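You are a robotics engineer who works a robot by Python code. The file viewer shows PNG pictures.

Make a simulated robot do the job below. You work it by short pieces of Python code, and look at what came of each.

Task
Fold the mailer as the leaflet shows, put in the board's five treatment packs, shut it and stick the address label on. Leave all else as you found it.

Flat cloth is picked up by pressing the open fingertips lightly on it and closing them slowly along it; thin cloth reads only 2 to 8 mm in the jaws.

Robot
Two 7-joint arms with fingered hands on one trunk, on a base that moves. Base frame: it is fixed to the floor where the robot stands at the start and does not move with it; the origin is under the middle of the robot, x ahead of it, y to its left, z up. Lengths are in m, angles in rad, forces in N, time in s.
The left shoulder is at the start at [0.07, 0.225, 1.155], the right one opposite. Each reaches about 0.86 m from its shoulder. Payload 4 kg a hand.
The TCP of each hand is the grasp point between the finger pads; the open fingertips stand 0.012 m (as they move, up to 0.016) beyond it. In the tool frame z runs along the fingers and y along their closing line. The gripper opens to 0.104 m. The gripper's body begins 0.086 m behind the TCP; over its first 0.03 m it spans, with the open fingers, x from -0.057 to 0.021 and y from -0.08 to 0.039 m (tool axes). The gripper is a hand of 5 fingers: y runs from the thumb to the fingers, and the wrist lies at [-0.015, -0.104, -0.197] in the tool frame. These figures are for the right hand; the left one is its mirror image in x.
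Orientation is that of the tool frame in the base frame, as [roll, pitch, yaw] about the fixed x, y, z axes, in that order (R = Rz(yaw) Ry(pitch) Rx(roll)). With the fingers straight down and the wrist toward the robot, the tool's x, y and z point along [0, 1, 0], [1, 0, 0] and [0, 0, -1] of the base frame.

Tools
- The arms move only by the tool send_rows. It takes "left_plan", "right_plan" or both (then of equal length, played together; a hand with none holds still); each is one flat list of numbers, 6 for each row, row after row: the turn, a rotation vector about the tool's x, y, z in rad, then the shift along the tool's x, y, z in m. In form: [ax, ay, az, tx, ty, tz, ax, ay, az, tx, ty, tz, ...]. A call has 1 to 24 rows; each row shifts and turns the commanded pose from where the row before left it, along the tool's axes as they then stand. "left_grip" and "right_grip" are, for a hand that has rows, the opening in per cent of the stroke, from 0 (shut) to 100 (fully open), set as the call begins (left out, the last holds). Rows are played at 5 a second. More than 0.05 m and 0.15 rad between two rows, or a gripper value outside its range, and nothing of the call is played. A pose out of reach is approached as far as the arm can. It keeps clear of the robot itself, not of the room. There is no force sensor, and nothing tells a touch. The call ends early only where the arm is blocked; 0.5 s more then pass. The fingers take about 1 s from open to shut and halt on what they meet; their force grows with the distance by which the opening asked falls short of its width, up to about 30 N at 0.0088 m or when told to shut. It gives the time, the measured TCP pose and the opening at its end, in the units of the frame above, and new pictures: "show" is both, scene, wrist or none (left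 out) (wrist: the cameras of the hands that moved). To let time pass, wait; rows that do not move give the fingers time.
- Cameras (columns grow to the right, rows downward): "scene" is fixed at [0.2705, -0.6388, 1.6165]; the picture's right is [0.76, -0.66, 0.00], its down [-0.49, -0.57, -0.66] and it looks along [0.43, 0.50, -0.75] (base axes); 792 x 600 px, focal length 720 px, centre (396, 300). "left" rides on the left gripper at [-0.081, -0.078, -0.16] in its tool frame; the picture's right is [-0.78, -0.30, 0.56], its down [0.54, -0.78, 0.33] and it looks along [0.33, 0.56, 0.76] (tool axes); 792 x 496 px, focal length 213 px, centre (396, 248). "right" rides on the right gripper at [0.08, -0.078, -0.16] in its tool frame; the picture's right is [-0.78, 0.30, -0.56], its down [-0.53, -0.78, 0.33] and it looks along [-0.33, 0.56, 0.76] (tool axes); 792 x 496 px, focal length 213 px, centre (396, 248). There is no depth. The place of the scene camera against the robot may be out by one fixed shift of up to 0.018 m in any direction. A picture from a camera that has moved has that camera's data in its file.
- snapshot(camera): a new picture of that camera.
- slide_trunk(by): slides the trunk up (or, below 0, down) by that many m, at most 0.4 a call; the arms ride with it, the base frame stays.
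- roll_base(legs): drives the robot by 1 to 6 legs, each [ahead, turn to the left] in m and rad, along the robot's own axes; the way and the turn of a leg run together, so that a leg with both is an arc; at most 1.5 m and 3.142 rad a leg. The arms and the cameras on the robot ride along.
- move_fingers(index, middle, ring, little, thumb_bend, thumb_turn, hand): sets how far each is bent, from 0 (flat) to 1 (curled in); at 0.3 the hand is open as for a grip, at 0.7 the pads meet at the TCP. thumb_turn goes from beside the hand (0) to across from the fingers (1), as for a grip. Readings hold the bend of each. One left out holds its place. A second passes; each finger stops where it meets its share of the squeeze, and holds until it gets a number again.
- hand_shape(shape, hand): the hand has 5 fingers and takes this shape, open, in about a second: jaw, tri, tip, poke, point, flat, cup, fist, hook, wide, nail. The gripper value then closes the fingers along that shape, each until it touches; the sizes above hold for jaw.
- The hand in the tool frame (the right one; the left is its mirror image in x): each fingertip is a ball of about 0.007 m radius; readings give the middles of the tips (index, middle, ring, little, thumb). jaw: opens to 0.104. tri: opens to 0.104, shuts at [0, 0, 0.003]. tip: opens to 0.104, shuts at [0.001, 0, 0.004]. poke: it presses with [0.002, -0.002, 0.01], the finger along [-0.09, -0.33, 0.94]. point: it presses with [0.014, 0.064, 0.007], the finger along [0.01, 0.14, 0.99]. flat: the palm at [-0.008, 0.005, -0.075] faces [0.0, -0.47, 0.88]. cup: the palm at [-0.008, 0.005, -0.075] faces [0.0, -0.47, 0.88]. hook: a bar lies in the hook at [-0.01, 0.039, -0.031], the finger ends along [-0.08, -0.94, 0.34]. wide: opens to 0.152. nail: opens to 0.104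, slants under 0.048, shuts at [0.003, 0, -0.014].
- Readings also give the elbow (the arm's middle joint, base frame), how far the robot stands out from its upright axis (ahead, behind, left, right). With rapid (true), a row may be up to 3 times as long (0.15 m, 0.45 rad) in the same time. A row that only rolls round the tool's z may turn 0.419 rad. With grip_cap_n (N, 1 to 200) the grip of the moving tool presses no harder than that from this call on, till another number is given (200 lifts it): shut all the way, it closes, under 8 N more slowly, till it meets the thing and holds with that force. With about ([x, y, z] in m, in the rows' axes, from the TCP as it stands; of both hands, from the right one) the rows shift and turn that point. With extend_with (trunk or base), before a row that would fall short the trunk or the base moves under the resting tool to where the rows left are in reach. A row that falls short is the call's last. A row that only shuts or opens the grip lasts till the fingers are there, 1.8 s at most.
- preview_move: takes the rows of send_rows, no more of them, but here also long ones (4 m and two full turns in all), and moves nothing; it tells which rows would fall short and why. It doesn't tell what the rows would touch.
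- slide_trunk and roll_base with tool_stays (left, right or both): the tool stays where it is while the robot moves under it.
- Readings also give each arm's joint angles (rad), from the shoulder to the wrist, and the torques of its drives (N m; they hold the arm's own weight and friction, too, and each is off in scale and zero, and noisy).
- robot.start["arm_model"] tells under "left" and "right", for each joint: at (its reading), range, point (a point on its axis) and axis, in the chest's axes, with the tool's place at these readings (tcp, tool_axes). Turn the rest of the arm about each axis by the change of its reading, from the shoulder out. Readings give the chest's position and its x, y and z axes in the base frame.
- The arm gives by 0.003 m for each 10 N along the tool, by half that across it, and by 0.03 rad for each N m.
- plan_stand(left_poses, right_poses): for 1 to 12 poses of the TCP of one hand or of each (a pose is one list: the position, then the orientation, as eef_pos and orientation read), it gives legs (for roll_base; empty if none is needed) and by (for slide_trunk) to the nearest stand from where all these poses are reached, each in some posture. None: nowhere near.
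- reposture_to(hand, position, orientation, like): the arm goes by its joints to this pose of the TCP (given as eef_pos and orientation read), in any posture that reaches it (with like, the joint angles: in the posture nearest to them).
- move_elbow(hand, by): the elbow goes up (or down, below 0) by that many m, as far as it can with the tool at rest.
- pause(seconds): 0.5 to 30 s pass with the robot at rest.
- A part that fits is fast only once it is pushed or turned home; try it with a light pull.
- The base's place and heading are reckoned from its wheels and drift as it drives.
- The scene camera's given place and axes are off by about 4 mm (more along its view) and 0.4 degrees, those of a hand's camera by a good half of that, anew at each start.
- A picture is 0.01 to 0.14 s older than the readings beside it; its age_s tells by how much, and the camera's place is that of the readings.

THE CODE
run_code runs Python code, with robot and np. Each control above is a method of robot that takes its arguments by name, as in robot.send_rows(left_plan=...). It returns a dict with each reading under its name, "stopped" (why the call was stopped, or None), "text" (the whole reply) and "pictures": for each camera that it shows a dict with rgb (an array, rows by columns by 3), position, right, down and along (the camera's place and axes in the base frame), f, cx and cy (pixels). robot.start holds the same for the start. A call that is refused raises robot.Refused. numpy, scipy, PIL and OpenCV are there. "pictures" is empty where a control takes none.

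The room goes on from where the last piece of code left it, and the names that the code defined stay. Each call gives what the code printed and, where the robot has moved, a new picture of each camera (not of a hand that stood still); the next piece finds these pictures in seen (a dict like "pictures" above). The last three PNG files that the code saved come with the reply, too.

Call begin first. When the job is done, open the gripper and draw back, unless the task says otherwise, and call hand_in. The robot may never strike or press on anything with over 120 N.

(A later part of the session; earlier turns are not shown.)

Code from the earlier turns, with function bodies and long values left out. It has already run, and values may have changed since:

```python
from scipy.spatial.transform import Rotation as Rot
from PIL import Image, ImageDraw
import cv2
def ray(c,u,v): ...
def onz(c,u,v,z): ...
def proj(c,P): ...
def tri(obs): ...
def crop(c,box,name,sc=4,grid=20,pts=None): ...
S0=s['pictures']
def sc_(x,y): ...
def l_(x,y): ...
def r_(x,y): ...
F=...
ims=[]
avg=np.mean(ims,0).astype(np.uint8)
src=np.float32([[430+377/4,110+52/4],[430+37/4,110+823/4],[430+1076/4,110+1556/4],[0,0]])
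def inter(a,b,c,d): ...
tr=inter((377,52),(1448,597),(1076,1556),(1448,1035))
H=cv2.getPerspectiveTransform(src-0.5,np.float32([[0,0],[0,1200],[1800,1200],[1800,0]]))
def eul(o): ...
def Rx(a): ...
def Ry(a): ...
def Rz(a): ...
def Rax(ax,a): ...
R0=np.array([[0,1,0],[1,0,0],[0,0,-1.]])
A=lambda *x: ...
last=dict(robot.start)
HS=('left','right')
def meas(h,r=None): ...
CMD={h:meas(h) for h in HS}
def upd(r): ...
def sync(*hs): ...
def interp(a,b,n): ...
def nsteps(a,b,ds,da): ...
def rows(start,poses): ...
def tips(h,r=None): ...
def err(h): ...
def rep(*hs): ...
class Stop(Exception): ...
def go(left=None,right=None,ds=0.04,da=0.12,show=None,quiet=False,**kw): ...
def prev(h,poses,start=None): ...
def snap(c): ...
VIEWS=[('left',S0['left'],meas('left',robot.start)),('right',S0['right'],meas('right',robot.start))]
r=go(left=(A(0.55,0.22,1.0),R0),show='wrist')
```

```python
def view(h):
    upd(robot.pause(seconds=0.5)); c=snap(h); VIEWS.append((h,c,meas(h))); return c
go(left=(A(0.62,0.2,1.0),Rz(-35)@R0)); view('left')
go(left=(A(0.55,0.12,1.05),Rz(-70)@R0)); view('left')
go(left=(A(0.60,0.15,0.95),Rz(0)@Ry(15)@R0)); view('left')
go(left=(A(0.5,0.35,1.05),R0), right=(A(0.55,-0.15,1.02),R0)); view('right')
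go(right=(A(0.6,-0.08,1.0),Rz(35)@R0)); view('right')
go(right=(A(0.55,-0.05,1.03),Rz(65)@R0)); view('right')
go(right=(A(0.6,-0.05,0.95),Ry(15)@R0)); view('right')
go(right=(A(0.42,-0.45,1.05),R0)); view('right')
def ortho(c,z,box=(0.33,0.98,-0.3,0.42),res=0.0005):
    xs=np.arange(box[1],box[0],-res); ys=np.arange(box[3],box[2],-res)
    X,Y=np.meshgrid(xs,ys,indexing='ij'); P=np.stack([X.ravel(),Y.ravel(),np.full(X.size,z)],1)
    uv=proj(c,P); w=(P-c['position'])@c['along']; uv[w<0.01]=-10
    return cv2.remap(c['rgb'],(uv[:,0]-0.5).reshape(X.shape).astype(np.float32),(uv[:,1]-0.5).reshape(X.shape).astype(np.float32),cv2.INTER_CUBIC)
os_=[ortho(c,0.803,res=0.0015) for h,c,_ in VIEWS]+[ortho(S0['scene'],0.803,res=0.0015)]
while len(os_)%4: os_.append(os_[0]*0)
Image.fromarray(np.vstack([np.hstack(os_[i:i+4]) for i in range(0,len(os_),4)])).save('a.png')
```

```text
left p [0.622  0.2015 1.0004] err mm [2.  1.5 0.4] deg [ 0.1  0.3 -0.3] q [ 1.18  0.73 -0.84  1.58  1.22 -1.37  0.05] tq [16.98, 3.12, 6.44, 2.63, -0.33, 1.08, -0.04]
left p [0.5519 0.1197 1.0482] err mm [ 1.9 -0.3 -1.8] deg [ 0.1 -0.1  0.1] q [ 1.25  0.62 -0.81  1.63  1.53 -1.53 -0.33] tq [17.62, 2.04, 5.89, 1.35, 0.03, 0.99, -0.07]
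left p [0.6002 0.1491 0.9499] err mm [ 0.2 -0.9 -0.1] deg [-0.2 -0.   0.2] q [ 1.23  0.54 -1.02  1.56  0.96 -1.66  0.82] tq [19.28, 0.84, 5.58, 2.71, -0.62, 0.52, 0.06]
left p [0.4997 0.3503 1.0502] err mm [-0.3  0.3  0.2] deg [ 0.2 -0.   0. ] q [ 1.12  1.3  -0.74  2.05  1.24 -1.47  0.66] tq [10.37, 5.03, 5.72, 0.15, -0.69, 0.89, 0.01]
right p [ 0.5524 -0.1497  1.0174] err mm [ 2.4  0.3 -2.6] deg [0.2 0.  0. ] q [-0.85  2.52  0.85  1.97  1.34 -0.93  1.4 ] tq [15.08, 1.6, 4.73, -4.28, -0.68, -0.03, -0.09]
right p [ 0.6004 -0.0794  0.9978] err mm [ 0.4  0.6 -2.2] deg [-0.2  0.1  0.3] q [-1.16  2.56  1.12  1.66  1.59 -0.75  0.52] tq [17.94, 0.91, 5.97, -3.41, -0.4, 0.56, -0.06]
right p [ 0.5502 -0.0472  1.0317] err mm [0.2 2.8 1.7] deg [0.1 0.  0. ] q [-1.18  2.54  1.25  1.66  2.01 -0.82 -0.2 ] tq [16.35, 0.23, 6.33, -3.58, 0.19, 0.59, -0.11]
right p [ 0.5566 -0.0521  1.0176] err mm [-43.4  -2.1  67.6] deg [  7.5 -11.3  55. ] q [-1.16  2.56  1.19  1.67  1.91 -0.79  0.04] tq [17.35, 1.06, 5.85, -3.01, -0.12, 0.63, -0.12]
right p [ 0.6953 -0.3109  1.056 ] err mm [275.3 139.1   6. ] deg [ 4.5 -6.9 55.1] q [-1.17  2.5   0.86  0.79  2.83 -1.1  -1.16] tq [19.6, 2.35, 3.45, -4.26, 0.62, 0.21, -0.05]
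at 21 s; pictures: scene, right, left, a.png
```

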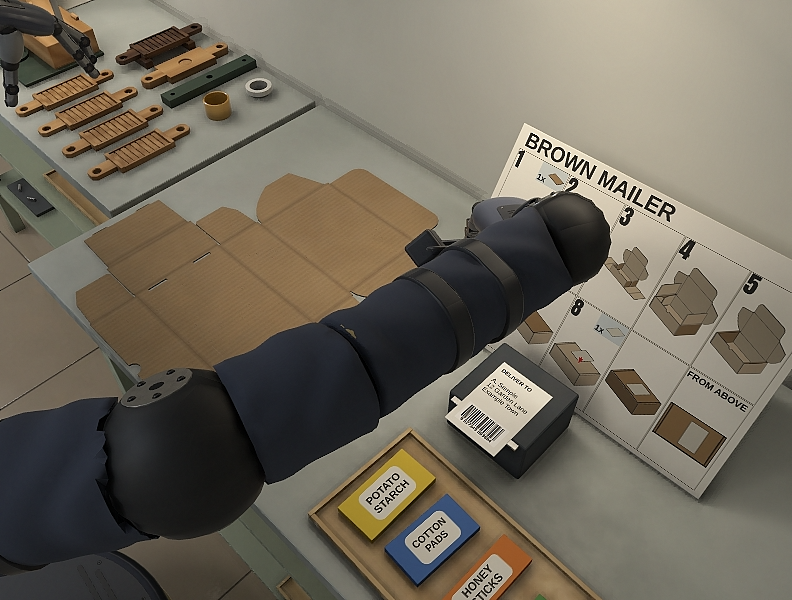

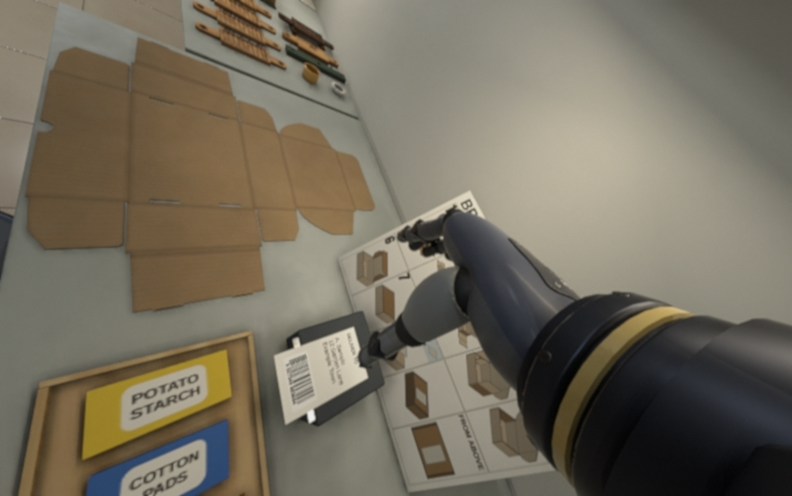

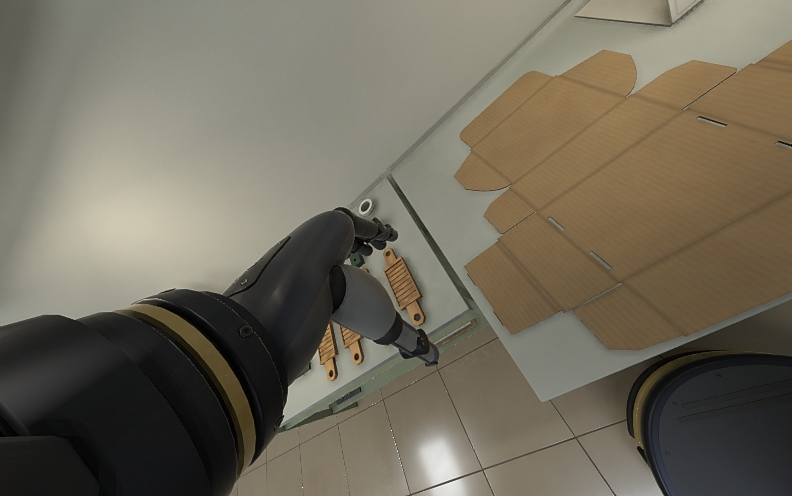

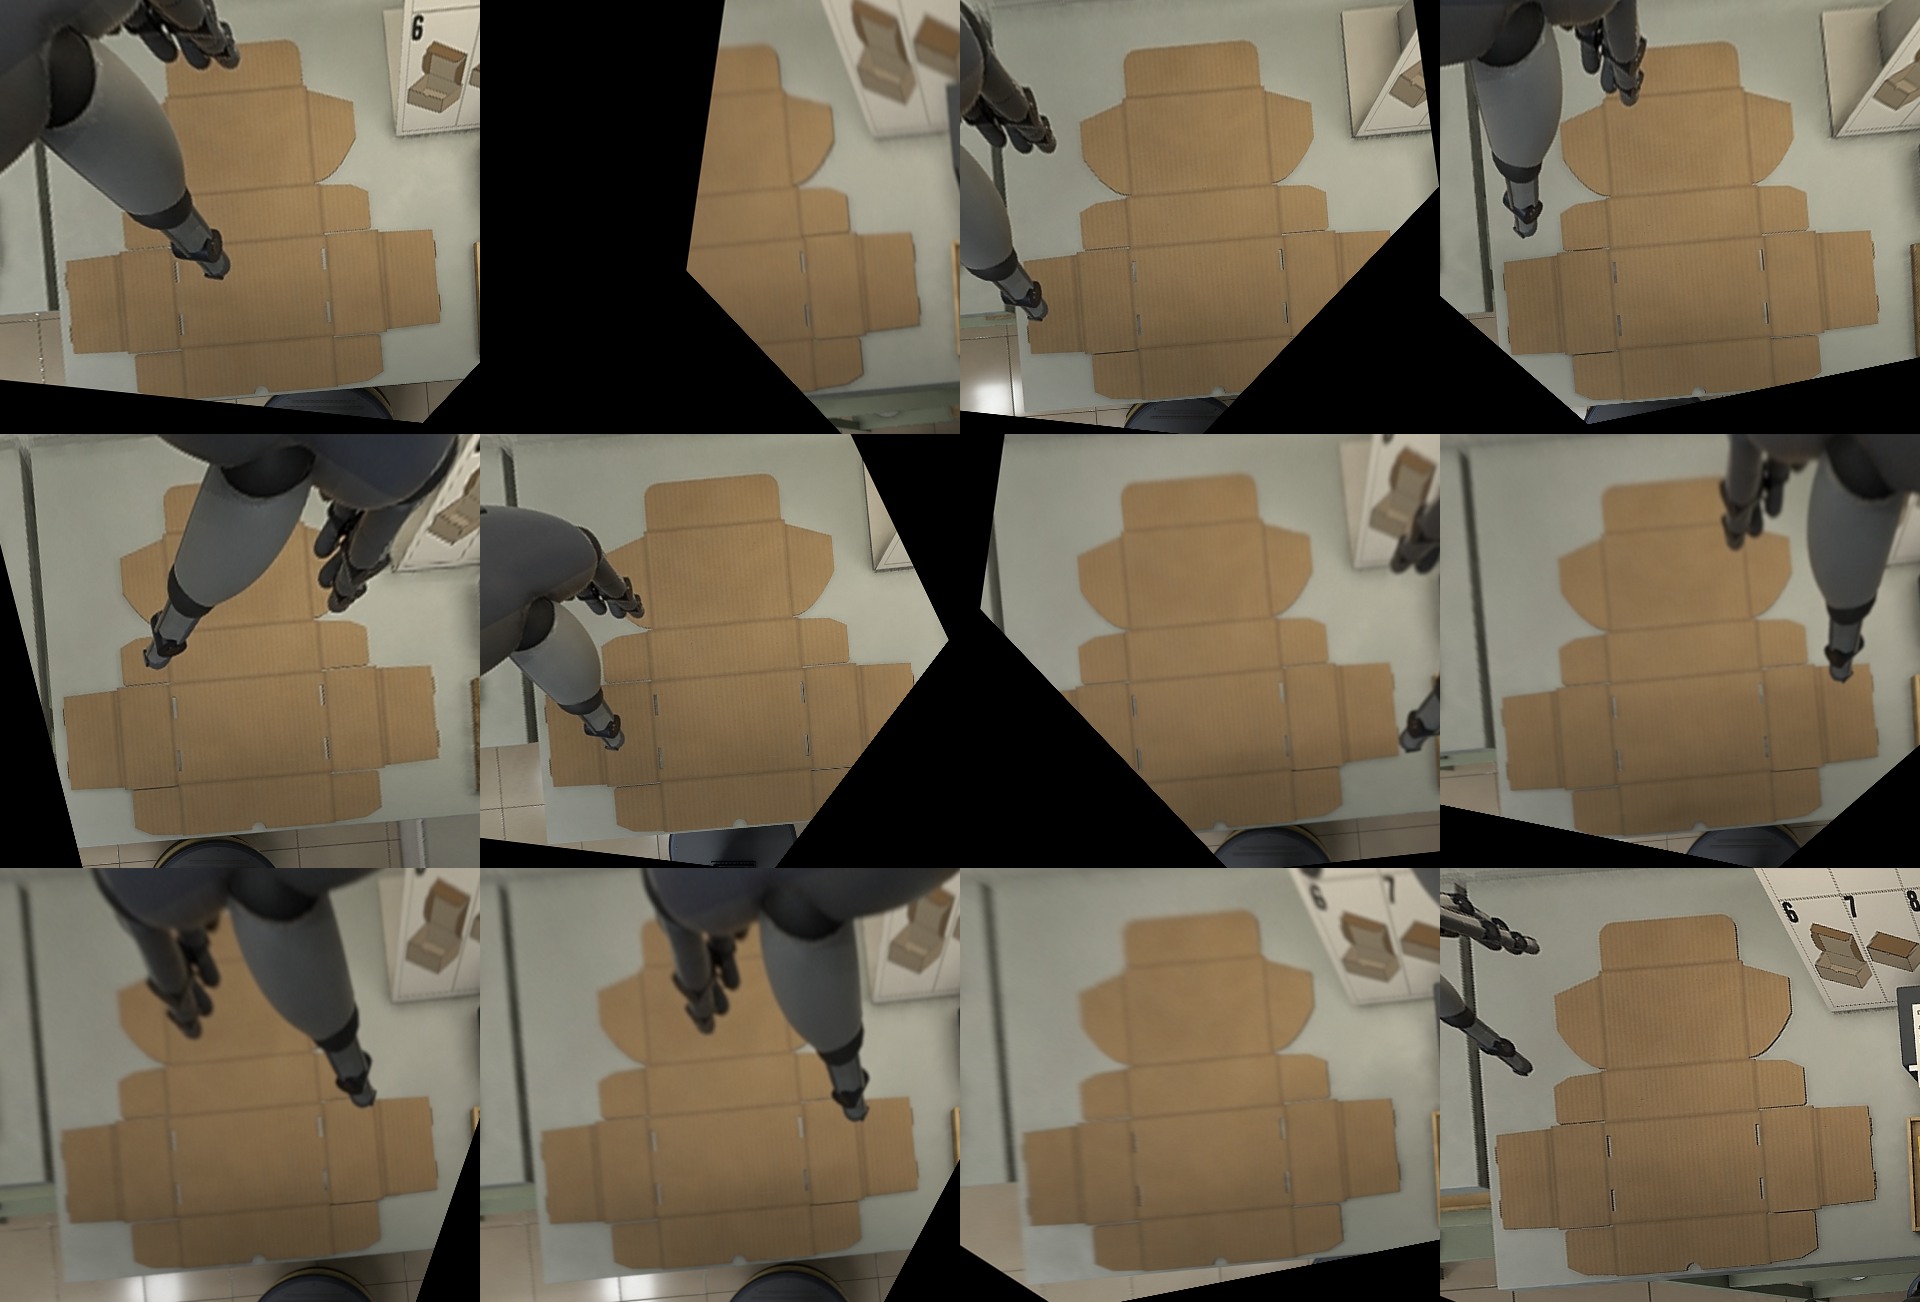

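```python
sync()
print(last['text'])
p,R=CMD['right']
print(prev('right',[(p+A(-0.1,0,0.08),R),(A(0.5,-0.3,1.15),R)]))
print(prev('right',[(A(0.6,-0.05,0.95),Ry(15)@R0)]))
print(robot.preview_move(right_plan=[0,0,0,0,0,-0.01]).keys())
```

```text
clock: 21.3
left_eef_pos: [0.4998, 0.3509, 1.0504]
left_orientation: [3.141, -0.003, 1.573]
left_gripper_width: 0.1036
left_shape: jaw
left_bend: [0.3, 0.3, 0.3, 0.3, 0.3, 0.97]
left_fingertips: [[-0.0061, 0.0582, 0.0024], [0.0105, 0.0591, 0.0039], [0.0278, 0.0603, 0.0003], [0.0432, 0.0568, -0.0192], [-0.0003, -0.059, 0.0017]]
left_joint angles: [1.121, 1.295, -0.74, 2.053, 1.236, -1.471, 0.658]
left_joint torques: [11.61, 5.21, 6.48, 0.04, -0.62, 0.85, -0.02]
left_elbow: [0.1696, 0.5378, 1.1253]
right_eef_pos: [0.6954, -0.3109, 1.0559]
right_orientation: [3.006, -0.013, 2.532]
right_gripper_width: 0.1038
right_shape: jaw
right_bend: [0.3, 0.3, 0.3, 0.3, 0.3, 0.97]
right_fingertips: [[0.0055, 0.0583, 0.003], [-0.0106, 0.0591, 0.0045], [-0.0274, 0.0583, -0.0003], [-0.0428, 0.0571, -0.0194], [-0.0006, -0.0593, 0.0023]]
right_joint angles: [-1.171, 2.496, 0.86, 0.789, 2.829, -1.098, -1.157]
right_joint torques: [19.51, 2.43, 3.83, -4.26, 0.68, 0.14, -0.09]
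right_elbow: [0.3264, -0.4121, 1.2517]
trunk travel left (down, up): [-0.65, 0.29]
robot x, y, heading: [0.0038, -0.0034, -0.001]
stands out: [0.773, 0.27, 0.614, 0.489]
chest position: [-0.0002, 0.0007, 1.1571]
chest axes: [[1.0, 0.0, -0.0001], [0.0, 1.0, -0.0001], [0.0001, 0.0001, 1.0]]
every row is in reach
right fingertips at the last pose, as now bent (base frame): [[0.531, -0.251, 1.153], [0.545, -0.26, 1.152], [0.559, -0.27, 1.155], [0.569, -0.282, 1.174], [0.469, -0.349, 1.138]]
right hand would fall short: row 1 (row 1: joint 1, 2 at its end (1 is at the shoulder); short by 0.106 m and 0.367 rad; another posture of the arm reaches the last pose; with extend_with the robot looks for a place from which the rows are in reach)
right fingertips at the last pose, as now bent (base frame): [[0.658, -0.045, 0.931], [0.658, -0.062, 0.929], [0.659, -0.079, 0.933], [0.662, -0.094, 0.952], [0.545, -0.051, 0.962]]
dict_keys(['stopped', 'text', 'every row is in reach', 'right fingertips at the last pose, as now bent (base frame)', 'pictures'])
at 21 s; pictures: scene
```

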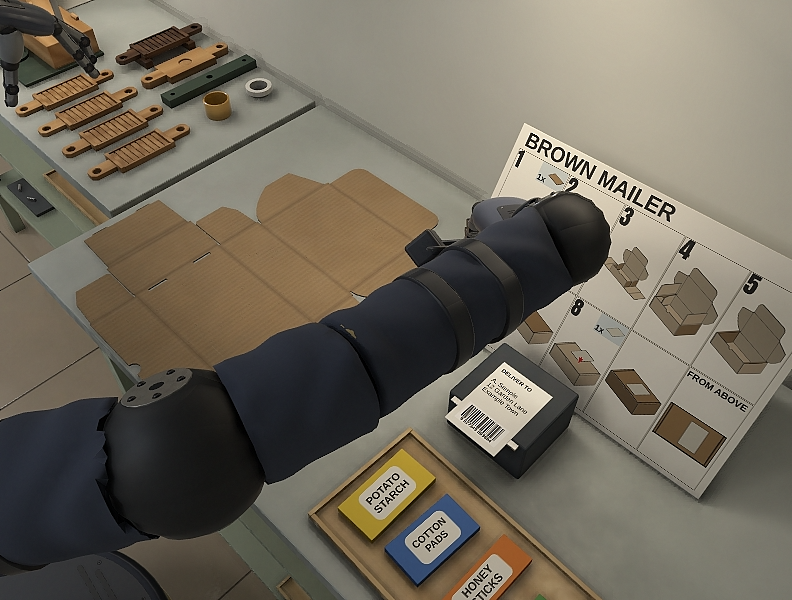

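```python
AM=robot.start['arm_model']
def fk(h,q,full=False,chest=None):
    m=AM[h]; R=np.eye(3); t=np.zeros(3); pts=[]
    for i in range(7):
        a=np.array(m['axis'][i]);a=a/np.linalg.norm(a);p=np.array(m['point'][i])
        pts.append(R@p+t)
        Ri=Rot.from_rotvec(a*(q[i]-m['at'][i])).as_matrix()
        t=t+R@(p-Ri@p); R=R@Ri
    C=np.array(last['chest axes']).T; c=np.array(last['chest position']) if chest is None else chest
    P=c+C@(R@np.array(m['tcp'])+t); Q=C@R@np.array(m['tool_axes']).T
    return (P,Q,[c+C@x for x in pts]) if full else (P,Q)
for h in HS:
    P,Q=fk(h,last[h+'_joint angles']); print(P-meas(h)[0], np.degrees(Rot.from_matrix(Q@meas(h)[1].T).magnitude()))
from scipy.optimize import least_squares
def ik(h,pose,q0,w=0.01,chest=None):
    lo,hi=np.array(AM[h]['range']).T; q0=np.clip(np.array(q0,float),lo+0.06,hi-0.06)
    def f(q):
        P,Q=fk(h,q,chest=chest); return np.r_[(P-pose[0])*10,Rot.from_matrix(Q@pose[1].T).as_rotvec()*2,w*(q-q0)]
    s_=least_squares(f,q0,bounds=(lo+0.05,hi-0.05)); return s_.x, np.linalg.norm(s_.fun[:6])
def go(left=None,right=None,ds=0.04,da=0.12,show=None,quiet=False,tol=0.02,check=True,**kw):
    W={h:([w] if isinstance(w,tuple) else w) for h,w in (('left',left),('right',right)) if w is not None}
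    cur={h:CMD[h] for h in W}; path={h:[] for h in W}
    for i in range(max(len(w) for w in W.values())):
        tg={}
        for h in W:
            p,R=W[h][min(i,len(W[h])-1)]
            tg[h]=(cur[h][0] if p is None else np.array(p,float), cur[h][1] if R is None else R)
        n=max(nsteps(cur[h],tg[h],ds,da) for h in W)
        for h in W: path[h]+=interp(cur[h],tg[h],n); cur[h]=tg[h]
    N=len(next(iter(path.values())))
    for k in range(0,N,24):
        args={h+'_plan':rows(CMD[h],path[h][k:k+24]) for h in W}
        if check:
            t=robot.preview_move(**args)['text']
            if 'short' in t or 'every row is in reach' not in t:
                print('PREVIEW chunk',k,'of',N,t); raise Stop('preview')
        if k==0: args.update(kw)
        if show and k+24>=N: args['show']=show
        r=upd(robot.send_rows(**args))
        for h in W: CMD[h]=path[h][k:k+24][-1]
        extra=[l for l in r['text'].split('\n') if not l.startswith(('clock','left_','right_','trunk travel','robot x','stands out','chest ','left joints allow','right joints allow'))]
        if extra: print('NOTE',extra)
        if r['stopped'] or any('short' in l for l in extra) or any(np.linalg.norm(err(h)[0])>tol*1000 for h in W):
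            print('STOPPED',r['stopped']); rep(*W); sync(*W); raise Stop(str(r['stopped']))
    if not quiet: rep(*W)
    return r
p,R=CMD['right']
go(right=[(p+A(-0.1,0,0.08),R),(A(0.5,-0.3,1.15),R)])
for q0 in ([1.11,0.85,0.85,2.0,0.9,-1.63,0.87],[1.11,0.85,0.85,2.0,-0.9,-1.63,-0.87]):
    print(ik('right',(A(0.55,-0.22,1.0),R0),q0))
```

```text
[-0.0004  0.0007  0.0018] 0.1586572360722047
[ 0.0005  0.0017 -0.0005] 0.03787368548762443
right p [ 0.5038 -0.3022  1.1487] err mm [ 3.8 -2.2 -1.3] deg [ 0.  -0.2 -0.1] q [-0.49  2.    0.73  1.69  2.43 -1.06 -0.65] tq [10.33, 9.55, 6.25, -3.95, 0.51, 0.39, -0.13]
(array([ 0.8268,  0.5329, -0.3855,  2.002 ,  0.5988, -1.9126,  0.5678]), np.float64(7.046239890548112e-05))
(array([ 0.7596, -0.3514,  0.284 ,  2.0135, -0.4075, -1.9571, -0.4369]), np.float64(0.0994903896415893))
at 23 s; pictures: scene, right
```

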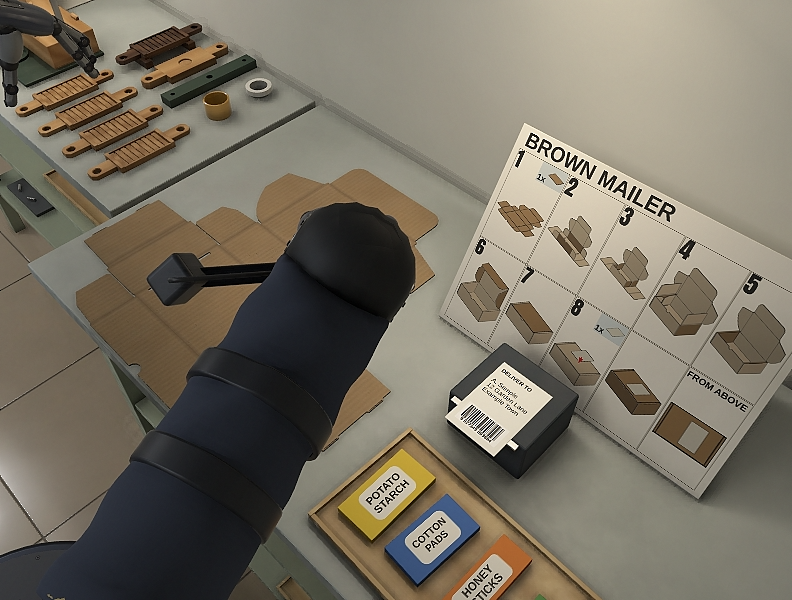

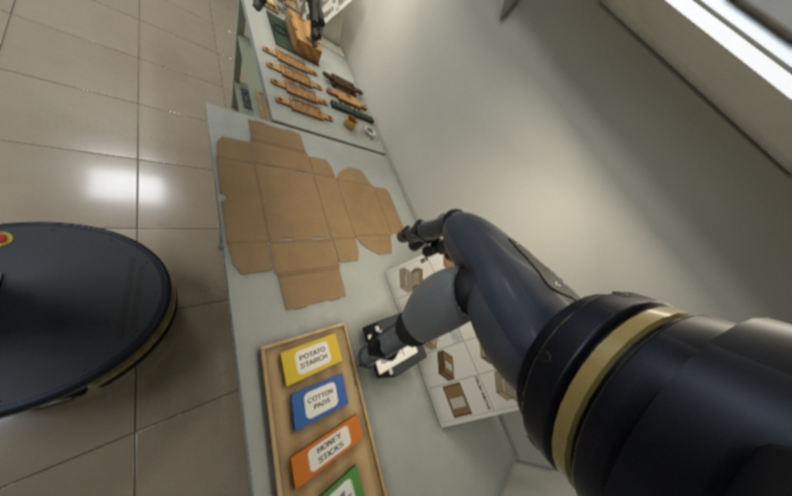

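```python
def repost(h,pose,like=None):
    kw={} if like is None else {'like':[float(x) for x in like]}
    r=upd(robot.reposture_to(hand=h,position=[float(x) for x in pose[0]],orientation=[float(x) for x in Rot.from_matrix(pose[1]).as_euler('xyz')],**kw))
    CMD[h]=(np.array(pose[0],float),pose[1]); rep(h)
    if r['stopped'] or np.linalg.norm(err(h)[0])>8: print(r['stopped']); sync(h); raise Stop('repost')
q,e=ik('right',(A(0.48,-0.36,1.1),R0),[1.12,1.3,-0.74,2.05,1.24,-1.47,0.66]);print(q,e)
repost('right',(A(0.48,-0.36,1.1),R0),q)
# landmarks in ortho of left view 4
BOX=(0.33,0.98,-0.3,0.42);RES=0.0005
ref=ortho(S0['scene'],0.803)
def px2xy(u,v): return np.array([BOX[1]-v*RES,BOX[3]-u*RES])
def feat(im):
    f=im.astype(np.float32); g=(f[...,0]-f[...,2])/(f.sum(2)+30); return cv2.GaussianBlur(g,(0,0),2.0)
fr=feat(ref)
mask=np.zeros(fr.shape,np.uint8); mask[100:1270,140:1350]=255; mask[:500,1090:]=0; mask[:650,:300]=0
cs=cv2.goodFeaturesToTrack(cv2.GaussianBlur(fr,(0,0),3),40,0.03,40,mask=mask,blockSize=15)[:,0]
OBS=[]
for vi,(h,c,pose) in enumerate(VIEWS):
    o=ortho(c,0.803); fo=feat(o); n=0
    for li,(u,v) in enumerate(cs.astype(int)):
        w=30;sr=36
        if v-w-sr<0 or v+w+sr>=fo.shape[0] or u-w-sr<0 or u+w+sr>=fo.shape[1]: continue
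        m=cv2.matchTemplate(fo[v-w-sr:v+w+sr+1,u-w-sr:u+w+sr+1],fr[v-w:v+w+1,u-w:u+w+1],cv2.TM_CCOEFF_NORMED)
        _,mx,_,(a,b)=cv2.minMaxLoc(m)
        if mx>0.93 and 0<a<2*sr and 0<b<2*sr and o[v+b-sr-w:v+b-sr+w,u+a-sr-w:u+a-sr+w].sum(2).min()>20:
            OBS.append((vi,li,proj(c,[*px2xy(u+a-sr,v+b-sr),0.803])));n+=1
    print(vi,h,n,end='; ')
for li,(u,v) in enumerate(cs.astype(int)): OBS.append((-1,li,proj(S0['scene'],[*px2xy(u,v),0.803])))
def corr(c,x):
    B=np.array([c['right'],c['down'],c['along']]).T
    U,_,Vt=np.linalg.svd(B);B=U@Vt
    B2=B@Rot.from_rotvec(x[3:6]).as_matrix()
    d=dict(c); d.update(position=np.array(c['position'])+B@x[:3],right=B2[:,0],down=B2[:,1],along=B2[:,2]); return d
L0=np.array([[*px2xy(u,v),0.803] for u,v in cs.astype(int)])
def res(x):
    cal={'left':x[:6],'right':x[6:12],'scene':x[12:18]}; L=x[19:].reshape(-1,3)
    cams={vi:corr(c,cal[h]) for vi,(h,c,_) in enumerate(VIEWS)}; cams[-1]=corr(S0['scene'],cal['scene'])
    out=[(proj(cams[vi],L[li])-uv)/0.6 for vi,li,uv in OBS]
    pr=np.r_[x[:3]/0.003,x[3:6]/0.005,x[6:9]/0.003,x[9:12]/0.005,x[12:15]/0.012,x[15:18]/0.007,(L[:,2]-x[18])/0.002]
    return np.r_[np.concatenate(out),pr]
sol=least_squares(res,np.r_[np.zeros(18),0.803,L0.ravel()],loss='soft_l1',x_scale=0.003)
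x=sol.x; CAL={'left':x[:6],'right':x[6:12],'scene':x[12:18]}; print(); print(CAL,x[18],np.median(abs(sol.fun)))
L=x[19:].reshape(-1,3); print(L[np.argsort(L[:,0])])
```

```text
[ 1.2301  1.3032 -0.6803  2.0352  1.3372 -1.6009  0.6198] 1.599592005700864e-05
right p [ 0.48   -0.3591  1.1006] err mm [0.  0.9 0.6] deg [-0.   0.2  0.2] q [ 1.22  1.3  -0.67  2.04  1.34 -1.61  0.62] tq [10.21, 3.54, 5.28, -2.13, -0.4, 0.43, -0.09]
0 left 30; 1 right 21; 2 left 25; 3 left 26; 4 left 21; 5 left 26; 6 right 26; 7 right 30; 8 right 16; 9 right 19; 10 right 31; 
{'left': array([ 0.    ,  0.0014,  0.0019, -0.0024,  0.0012,  0.0028]), 'right': array([-0.0049,  0.0034,  0.0005, -0.0018,  0.0088,  0.0064]), 'scene': array([ 0.01  ,  0.0032,  0.0081,  0.0016,  0.0015, -0.0056])} 0.7959008786922028 0.3875430942661259
[[ 0.3666  0.0999  0.7959]
 [ 0.3898  0.0464  0.7986]
 [ 0.392   0.0191  0.7975]
 [ 0.3921  0.2186  0.7967]
 [ 0.4225 -0.1504  0.796 ]
 [ 0.4452  0.226   0.7961]
 [ 0.4508  0.3147  0.7964]
 [ 0.4736 -0.0772  0.7959]
 [ 0.4766 -0.1484  0.796 ]
 [ 0.4769  0.1518  0.7956]
 [ 0.4954 -0.0704  0.7955]
 [ 0.4971 -0.2358  0.7963]
 [ 0.5034  0.3463  0.7918]
 [ 0.5068  0.1548  0.7954]
 [ 0.526  -0.0677  0.7951]
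 [ 0.552  -0.233   0.7961]
 [ 0.5573  0.1581  0.7964]
 [ 0.5768 -0.0646  0.7956]
 [ 0.5852  0.1604  0.7959]
 [ 0.5858 -0.2308  0.7959]
 [ 0.5862  0.3259  0.7967]
 [ 0.605   0.2362  0.7964]
 [ 0.607  -0.0602  0.795 ]
 [ 0.6301 -0.0657  0.7959]
 [ 0.6334 -0.2238  0.7968]
 [ 0.6383 -0.1353  0.7955]
 [ 0.6619 -0.1318  0.7961]
 [ 0.6848 -0.1296  0.7959]
 [ 0.6874  0.1753  0.7952]
 [ 0.7074 -0.0507  0.7954]
 [ 0.7195 -0.0734  0.7953]
 [ 0.739  -0.0894  0.794 ]
 [ 0.7691 -0.1074  0.7958]
 [ 0.7915 -0.1091  0.7959]
 [ 0.7975  0.2409  0.7973]
 [ 0.823  -0.1061  0.7959]
 [ 0.8392  0.1744  0.7964]
 [ 0.8486 -0.0398  0.7951]
 [ 0.8748 -0.0283  0.7957]
 [ 0.8981 -0.0259  0.796 ]]
at 27 s; pictures: scene, right
```

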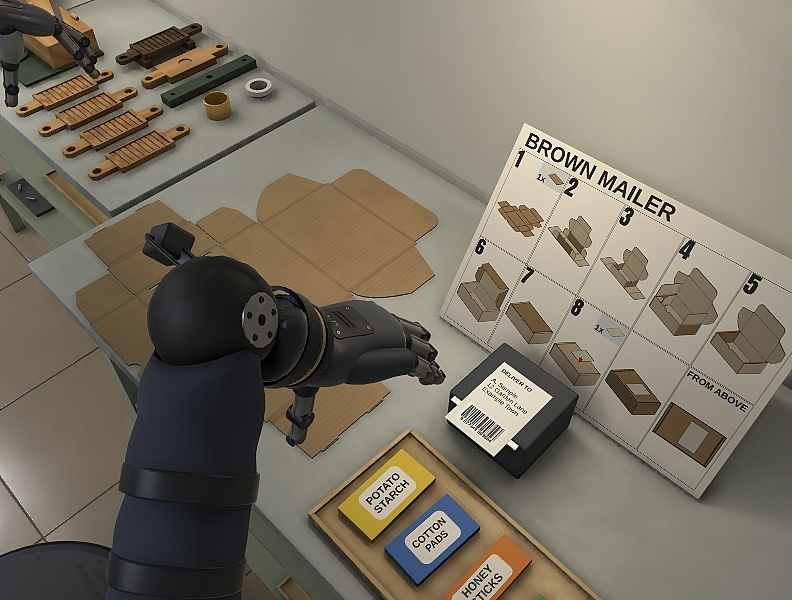

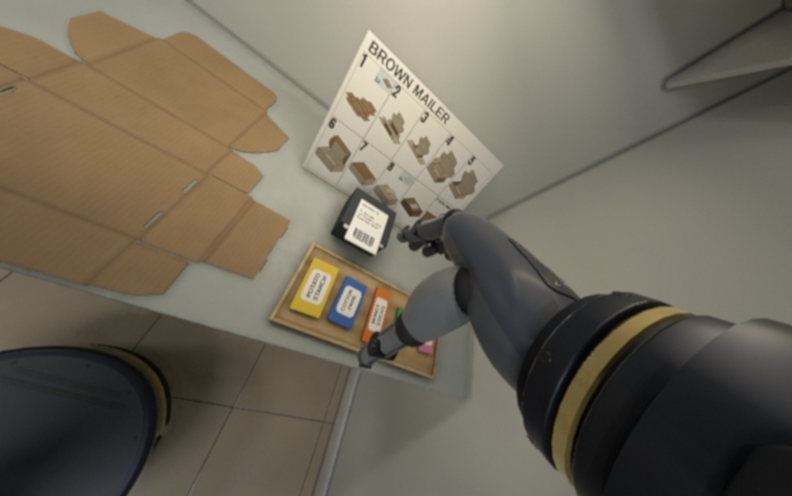

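```python
def cc(name,c): return corr(c,CAL[name])
def cam(name): return cc(name,snap(name))
def topview(c,z,org,yaw,xr,yr,res=0.0005,name='a.png',step=0.02,save=True):
    xs=np.arange(xr[1],xr[0],-res); ys=np.arange(yr[1],yr[0],-res)
    X,Y=np.meshgrid(xs,ys,indexing='ij'); P=np.stack([X.ravel(),Y.ravel(),np.zeros(X.size)],1)@Rz(yaw).T+A(org[0],org[1],z)
    uv=proj(c,P); w=(P-c['position'])@c['along']; uv[w<0.01]=-10
    o=cv2.remap(c['rgb'],(uv[:,0]-0.5).reshape(X.shape).astype(np.float32),(uv[:,1]-0.5).reshape(X.shape).astype(np.float32),cv2.INTER_CUBIC)
    im=Image.fromarray(o); d=ImageDraw.Draw(im)
    gx=np.arange(np.ceil(xr[0]/step),np.floor(xr[1]/step)+1)*step; gy=np.arange(np.ceil(yr[0]/step),np.floor(yr[1]/step)+1)*step
    for a in gx: d.text((2,(xr[1]-a)/res-5),'%d'%round(a*1000),fill=(255,0,0))
    for b in gy: d.text(((yr[1]-b)/res-8,2),'%d'%round(b*1000),fill=(255,0,0))
    for a in gx:
        for b in gy:
            u,v=(yr[1]-b)/res,(xr[1]-a)/res; d.rectangle([u-1,v-1,u,v],fill=(0,255,255))
    if save: im.save(name)
    return im
SC0=cc('scene',S0['scene'])
topview(SC0,0.796,(0.541,0.045),4.9,(-0.18,0.42),(-0.33,0.34),0.0004);
```

```text
at 27 s; pictures: a.png
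```

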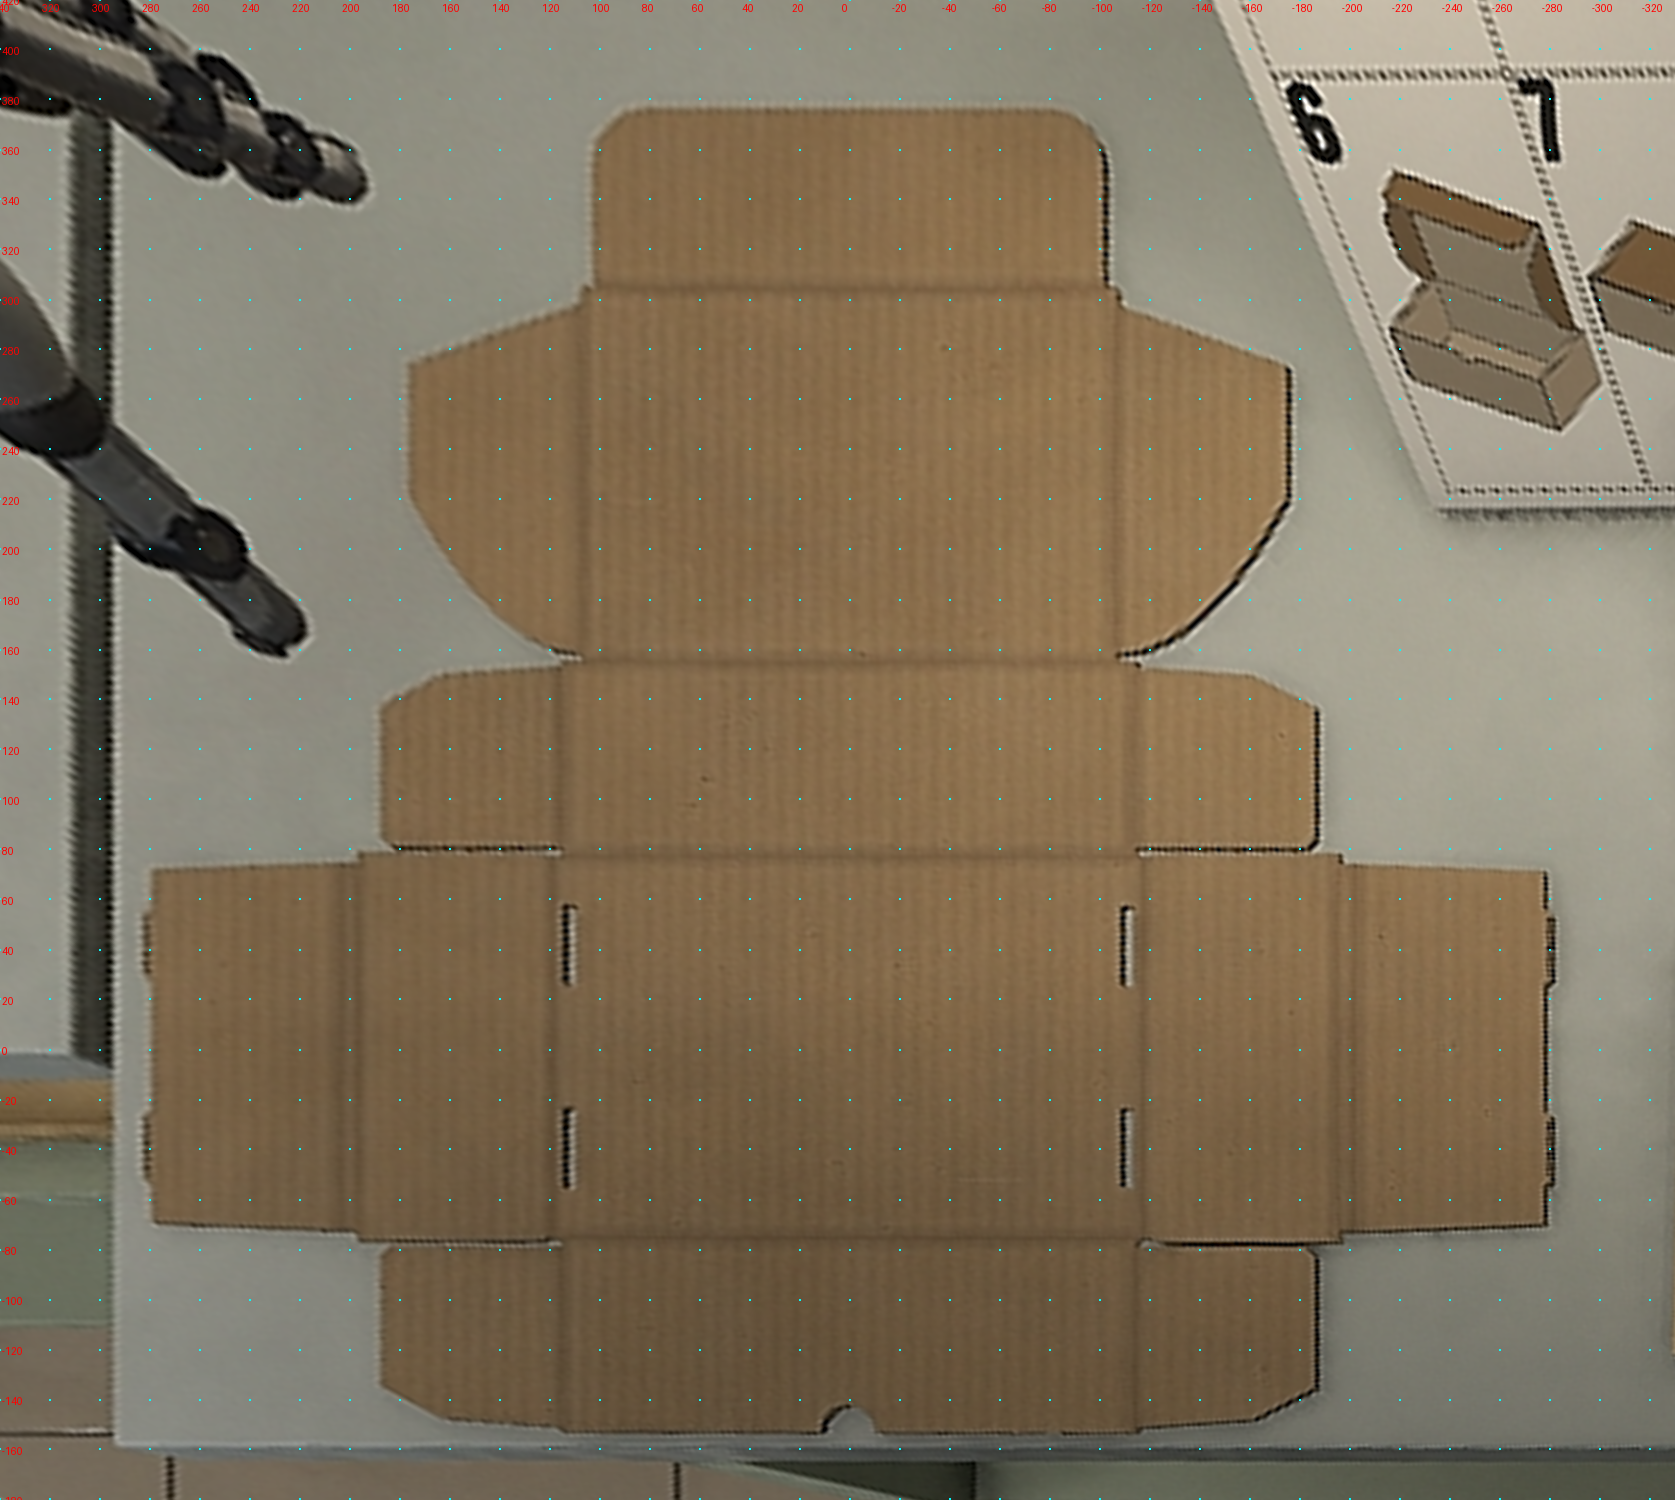

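```python
def fing(h,**k): return upd(robot.move_fingers(hand=h,**k))
def shape(h,s_): return upd(robot.hand_shape(hand=h,shape=s_))
FT={}
for b in [0,0.1,0.2,0.3,0.4,0.5,0.6,0.7,0.85,1.0]:
    r=fing('right',index=b,middle=b,ring=b,little=b,thumb_bend=0,thumb_turn=0); FT[b]=np.array(r['right_fingertips'])
    print(b,r['right_bend'],(FT[b][:4]*1000).round().astype(int).tolist())
fing('right',index=0,middle=0,ring=0,little=0)
TT={}
for tt in [0,0.33,0.66,1.0]:
    o=[]
    for tb in [0,0.3,0.5,0.7,1.0]:
        r=fing('right',thumb_bend=tb,thumb_turn=tt); TT[tt,tb]=np.array(r['right_fingertips'][4]); o.append((TT[tt,tb]*1000).round().astype(int).tolist())
    print(tt,o)
for s_ in ['poke','point','flat','cup','fist','hook','wide','tip','nail']:
    r=shape('right',s_); print(s_,r['right_bend'],(np.array(r['right_fingertips'])*1000).round().astype(int).tolist())
```

```text
0 [0.15, 0.04, 0.0, 0.1, 0.04, 0.58] [[9, 78, -8], [-11, 101, -15], [-32, 98, -24], [-51, 70, -30]]
0.1 [0.11, 0.1, 0.1, 0.1, 0.09, 0.14] [[9, 85, -13], [-10, 92, -6], [-31, 87, -14], [-50, 71, -30]]
0.2 [0.21, 0.2, 0.2, 0.19, 0.0, 0.0] [[8, 73, -4], [-11, 76, 0], [-30, 74, -6], [-47, 64, -26]]
0.3 [0.3, 0.3, 0.3, 0.29, 0.0, 0.0] [[6, 59, 3], [-12, 60, 4], [-29, 60, 0], [-44, 58, -18]]
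0.4 [0.3, 0.4, 0.4, 0.39, 0.0, 0.0] [[7, 58, 4], [-11, 46, 4], [-28, 48, 0], [-42, 49, -16]]
0.5 [0.34, 0.5, 0.5, 0.41, 0.0, 0.0] [[7, 52, 5], [-11, 33, 4], [-28, 34, 0], [-44, 46, -14]]
0.6 [0.46, 0.6, 0.6, 0.47, 0.0, 0.0] [[7, 33, 8], [-10, 21, 4], [-28, 22, 0], [-47, 38, -11]]
0.7 [0.7, 0.7, 0.7, 0.56, 0.0, 0.0] [[5, 7, 4], [-11, 7, 4], [-28, 8, 0], [-42, 24, -9]]
0.85 [0.77, 0.82, 0.82, 0.69, 0.0, 0.0] [[4, -9, -7], [-9, -13, -19], [-26, -15, -23], [-42, 8, -11]]
1.0 [0.86, 0.95, 0.94, 0.8, 0.0, 0.01] [[5, -18, -29], [-9, -16, -48], [-23, -20, -51], [-32, -14, -22]]
0 [[107, -46, -90], [109, -29, -80], [100, -4, -73], [91, 17, -64], [38, 44, -52]]
0.33 [[89, -63, -46], [89, -48, -38], [83, -25, -32], [75, 0, -26], [34, 38, -42]]
0.66 [[72, -69, -28], [50, -60, -9], [49, -48, -6], [41, -11, -2], [30, 36, -37]]
1.0 [[81, -65, -36], [12, -61, 2], [-2, -47, 4], [-1, -14, 4], [6, 19, -6]]
poke [0.68, 0.9, 0.92, 0.92, 1.0, 0.94] [[2, 6, 3], [-9, -3, -42], [-24, -7, -49], [-39, -8, -56], [11, 0, -39]]
point [0.27, 0.97, 0.97, 0.96, 0.98, 0.57] [[12, 61, 2], [-10, -7, -52], [-25, -10, -59], [-37, -10, -61], [18, 34, -28]]
flat [0.02, 0.02, 0.06, 0.17, 0.32, 0.01] [[11, 92, -20], [-10, 104, -16], [-33, 91, -18], [-54, 65, -28], [42, 57, -48]]
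cup [0.0, 0.0, 0.0, 0.0, 0.71, 0.15] [[18, 99, -28], [-9, 109, -21], [-37, 99, -26], [-64, 75, -39], [50, 44, -36]]
fist [0.97, 0.99, 0.96, 0.96, 0.9, 0.64] [[5, -5, -55], [-9, -7, -56], [-25, -10, -56], [-36, -10, -61], [22, 20, -20]]
hook [0.58, 0.52, 0.55, 0.63, 0.76, 0.17] [[8, 34, -15], [-11, 37, -10], [-28, 34, -14], [-48, 24, -28], [49, 49, -42]]
wide [0.15, 0.18, 0.16, 0.02, 0.0, 0.8] [[6, 82, -14], [-11, 80, -12], [-26, 79, -14], [-45, 74, -35], [5, -80, -11]]
tip [0.32, 0.92, 0.93, 0.92, 0.35, 0.97] [[0, 60, 2], [-10, -3, -46], [-26, -7, -53], [-37, -8, -56], [3, -60, 1]]
nail [0.3, 0.93, 0.95, 0.96, 0.35, 0.97] [[0, 58, 2], [-9, -4, -48], [-25, -7, -54], [-36, -7, -62], [0, -61, 1]]
at 74 s; pictures: scene, right
```

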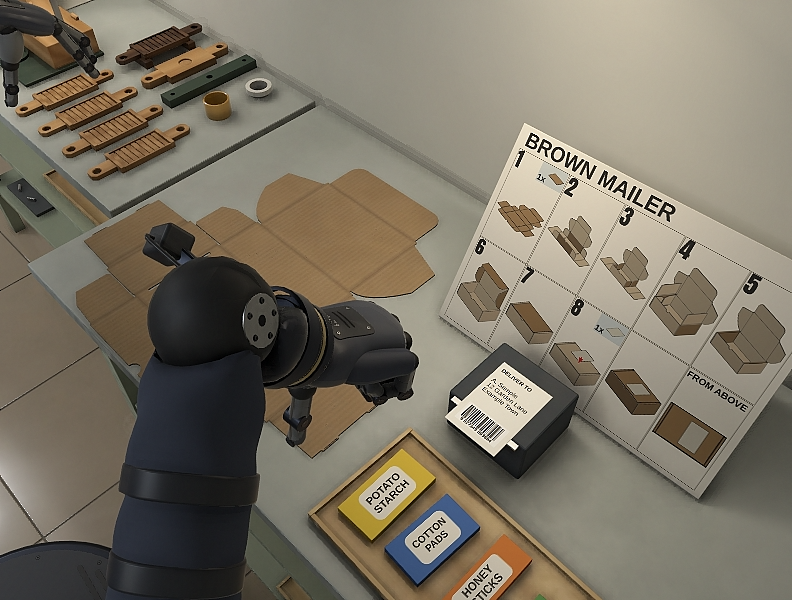

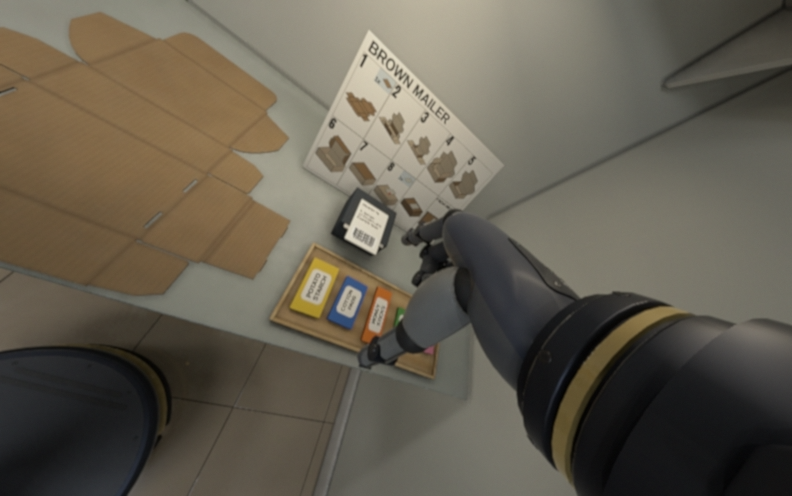

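```python
def wait(t=0.5): return upd(robot.pause(seconds=t))
def grip(h,g,n=1,**kw):
    r=upd(robot.send_rows(**{h+'_plan':[0.0]*(6*n),h+'_grip':g},**kw)); return r
go(right=(A(0.42,-0.52,1.05),R0))
Rs=Rz(-20)@Rx(-42)@R0
go(left=[(A(0.55,0.1,1.08),R0),(A(0.55,-0.12,1.1),Rs)])
tiles=[]
def tile(lbl):
    wait(1.0); c=cam('scene'); u,v=proj(c,meas('left')[0]+meas('left')[1]@A(0,0,-0.05)); u=int(u);v=int(v)
    im=Image.fromarray(c['rgb']).crop((u-125,v-125,u+125,v+125)).resize((500,500),Image.LANCZOS); d=ImageDraw.Draw(im); d.text((5,5),lbl,fill=(255,0,0))
    for P in tips('left'):
        a,b=(proj(c,P)-[u-125,v-125])*2; d.ellipse([a-2,b-2,a+2,b+2],fill=(0,255,0))
    tiles.append(np.array(im)); print(lbl,last['left_bend'],last['left_gripper_width'],(np.array(last['left_fingertips'])*1000).round().astype(int).tolist())
tile('jaw')
grip('left',0);tile('jaw shut')
shape('left','nail');tile('nail')
grip('left',40);tile('nail40')
grip('left',15);tile('nail15')
grip('left',0);tile('nail0')
for s_ in ['poke','point','flat','hook','wide','cup']:
    shape('left',s_);wait(1);tile(s_)
Image.fromarray(np.vstack([np.hstack(tiles[i:i+4]) for i in range(0,12,4)])).save('a.png')
```

```text
right p [ 0.4211 -0.5194  1.0512] err mm [1.1 0.6 1.2] deg [-0.   0.2  0.2] q [ 1.02  1.86 -0.86  1.9   1.71 -1.05  0.11] tq [4.34, 6.89, 6.38, -2.17, -0.19, 0.42, -0.07]
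left p [ 0.5497 -0.1221  1.1025] err mm [-0.3 -2.1  2.5] deg [ 0.5  0.2 -0.2] q [ 1.25  0.2  -0.84  1.6   1.13 -1.28  1.05] tq [18.18, -0.64, 5.24, 2.87, -0.38, 1.28, -0.07]
jaw [0.3, 0.3, 0.3, 0.3, 0.3, 0.97] 0.1036 [[-6, 58, 2], [10, 59, 4], [28, 60, 0], [43, 57, -19], [0, -59, 2]]
jaw shut [0.7, 0.71, 0.71, 0.71, 0.76, 1.0] 0.0001 [[-7, 4, 4], [8, 2, 4], [27, 3, 0], [42, 5, -11], [-1, 2, 0]]
nail [0.3, 0.93, 0.95, 0.96, 0.3, 0.97] 0.104 [[0, 58, 2], [9, -5, -47], [25, -8, -55], [36, -9, -62], [0, -60, 1]]
nail40 [0.64, 0.93, 0.95, 0.96, 0.41, 1.0] 0.0418 [[-1, 28, -14], [9, -5, -47], [25, -8, -54], [36, -9, -62], [-1, -29, -15]]
nail15 [0.73, 0.93, 0.95, 0.96, 0.5, 1.0] 0.0153 [[-3, 15, -12], [9, -4, -46], [25, -7, -55], [37, -9, -62], [-3, -15, -15]]
nail0 [0.77, 1.0, 1.0, 1.0, 0.52, 1.0] 0.0 [[-4, 3, -14], [9, -3, -58], [25, -6, -64], [38, -6, -70], [-2, -6, -16]]
poke [0.71, 0.93, 0.95, 0.96, 1.0, 1.0] 0.0 [[-3, 0, 4], [9, -3, -47], [25, -7, -55], [39, -9, -63], [-6, -3, -41]]
point [0.28, 1.0, 1.0, 1.0, 0.98, 0.87] 0.0 [[-14, 63, 1], [9, -7, -57], [24, -11, -63], [38, -10, -68], [-18, 30, -27]]
flat [0.0, 0.02, 0.0, 0.0, 0.71, 0.0] 0.0958 [[-12, 96, -25], [10, 102, -14], [33, 98, -24], [56, 76, -36], [-40, 55, -47]]
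hook [0.59, 0.53, 0.58, 0.67, 0.76, 0.14] 0.0399 [[-7, 34, -16], [10, 36, -10], [27, 31, -16], [46, 22, -31], [-49, 49, -42]]
wide [0.14, 0.16, 0.13, 0.0, 0.0, 1.0] 0.1514 [[-6, 82, -14], [11, 83, -13], [28, 83, -17], [46, 78, -38], [0, -84, -15]]
cup [0.0, 0.0, 0.0, 0.0, 0.79, 0.25] 0.058 [[-19, 99, -29], [10, 110, -25], [38, 100, -28], [64, 76, -39], [-54, 40, -35]]
at 120 s; pictures: scene, right, left, a.png
```

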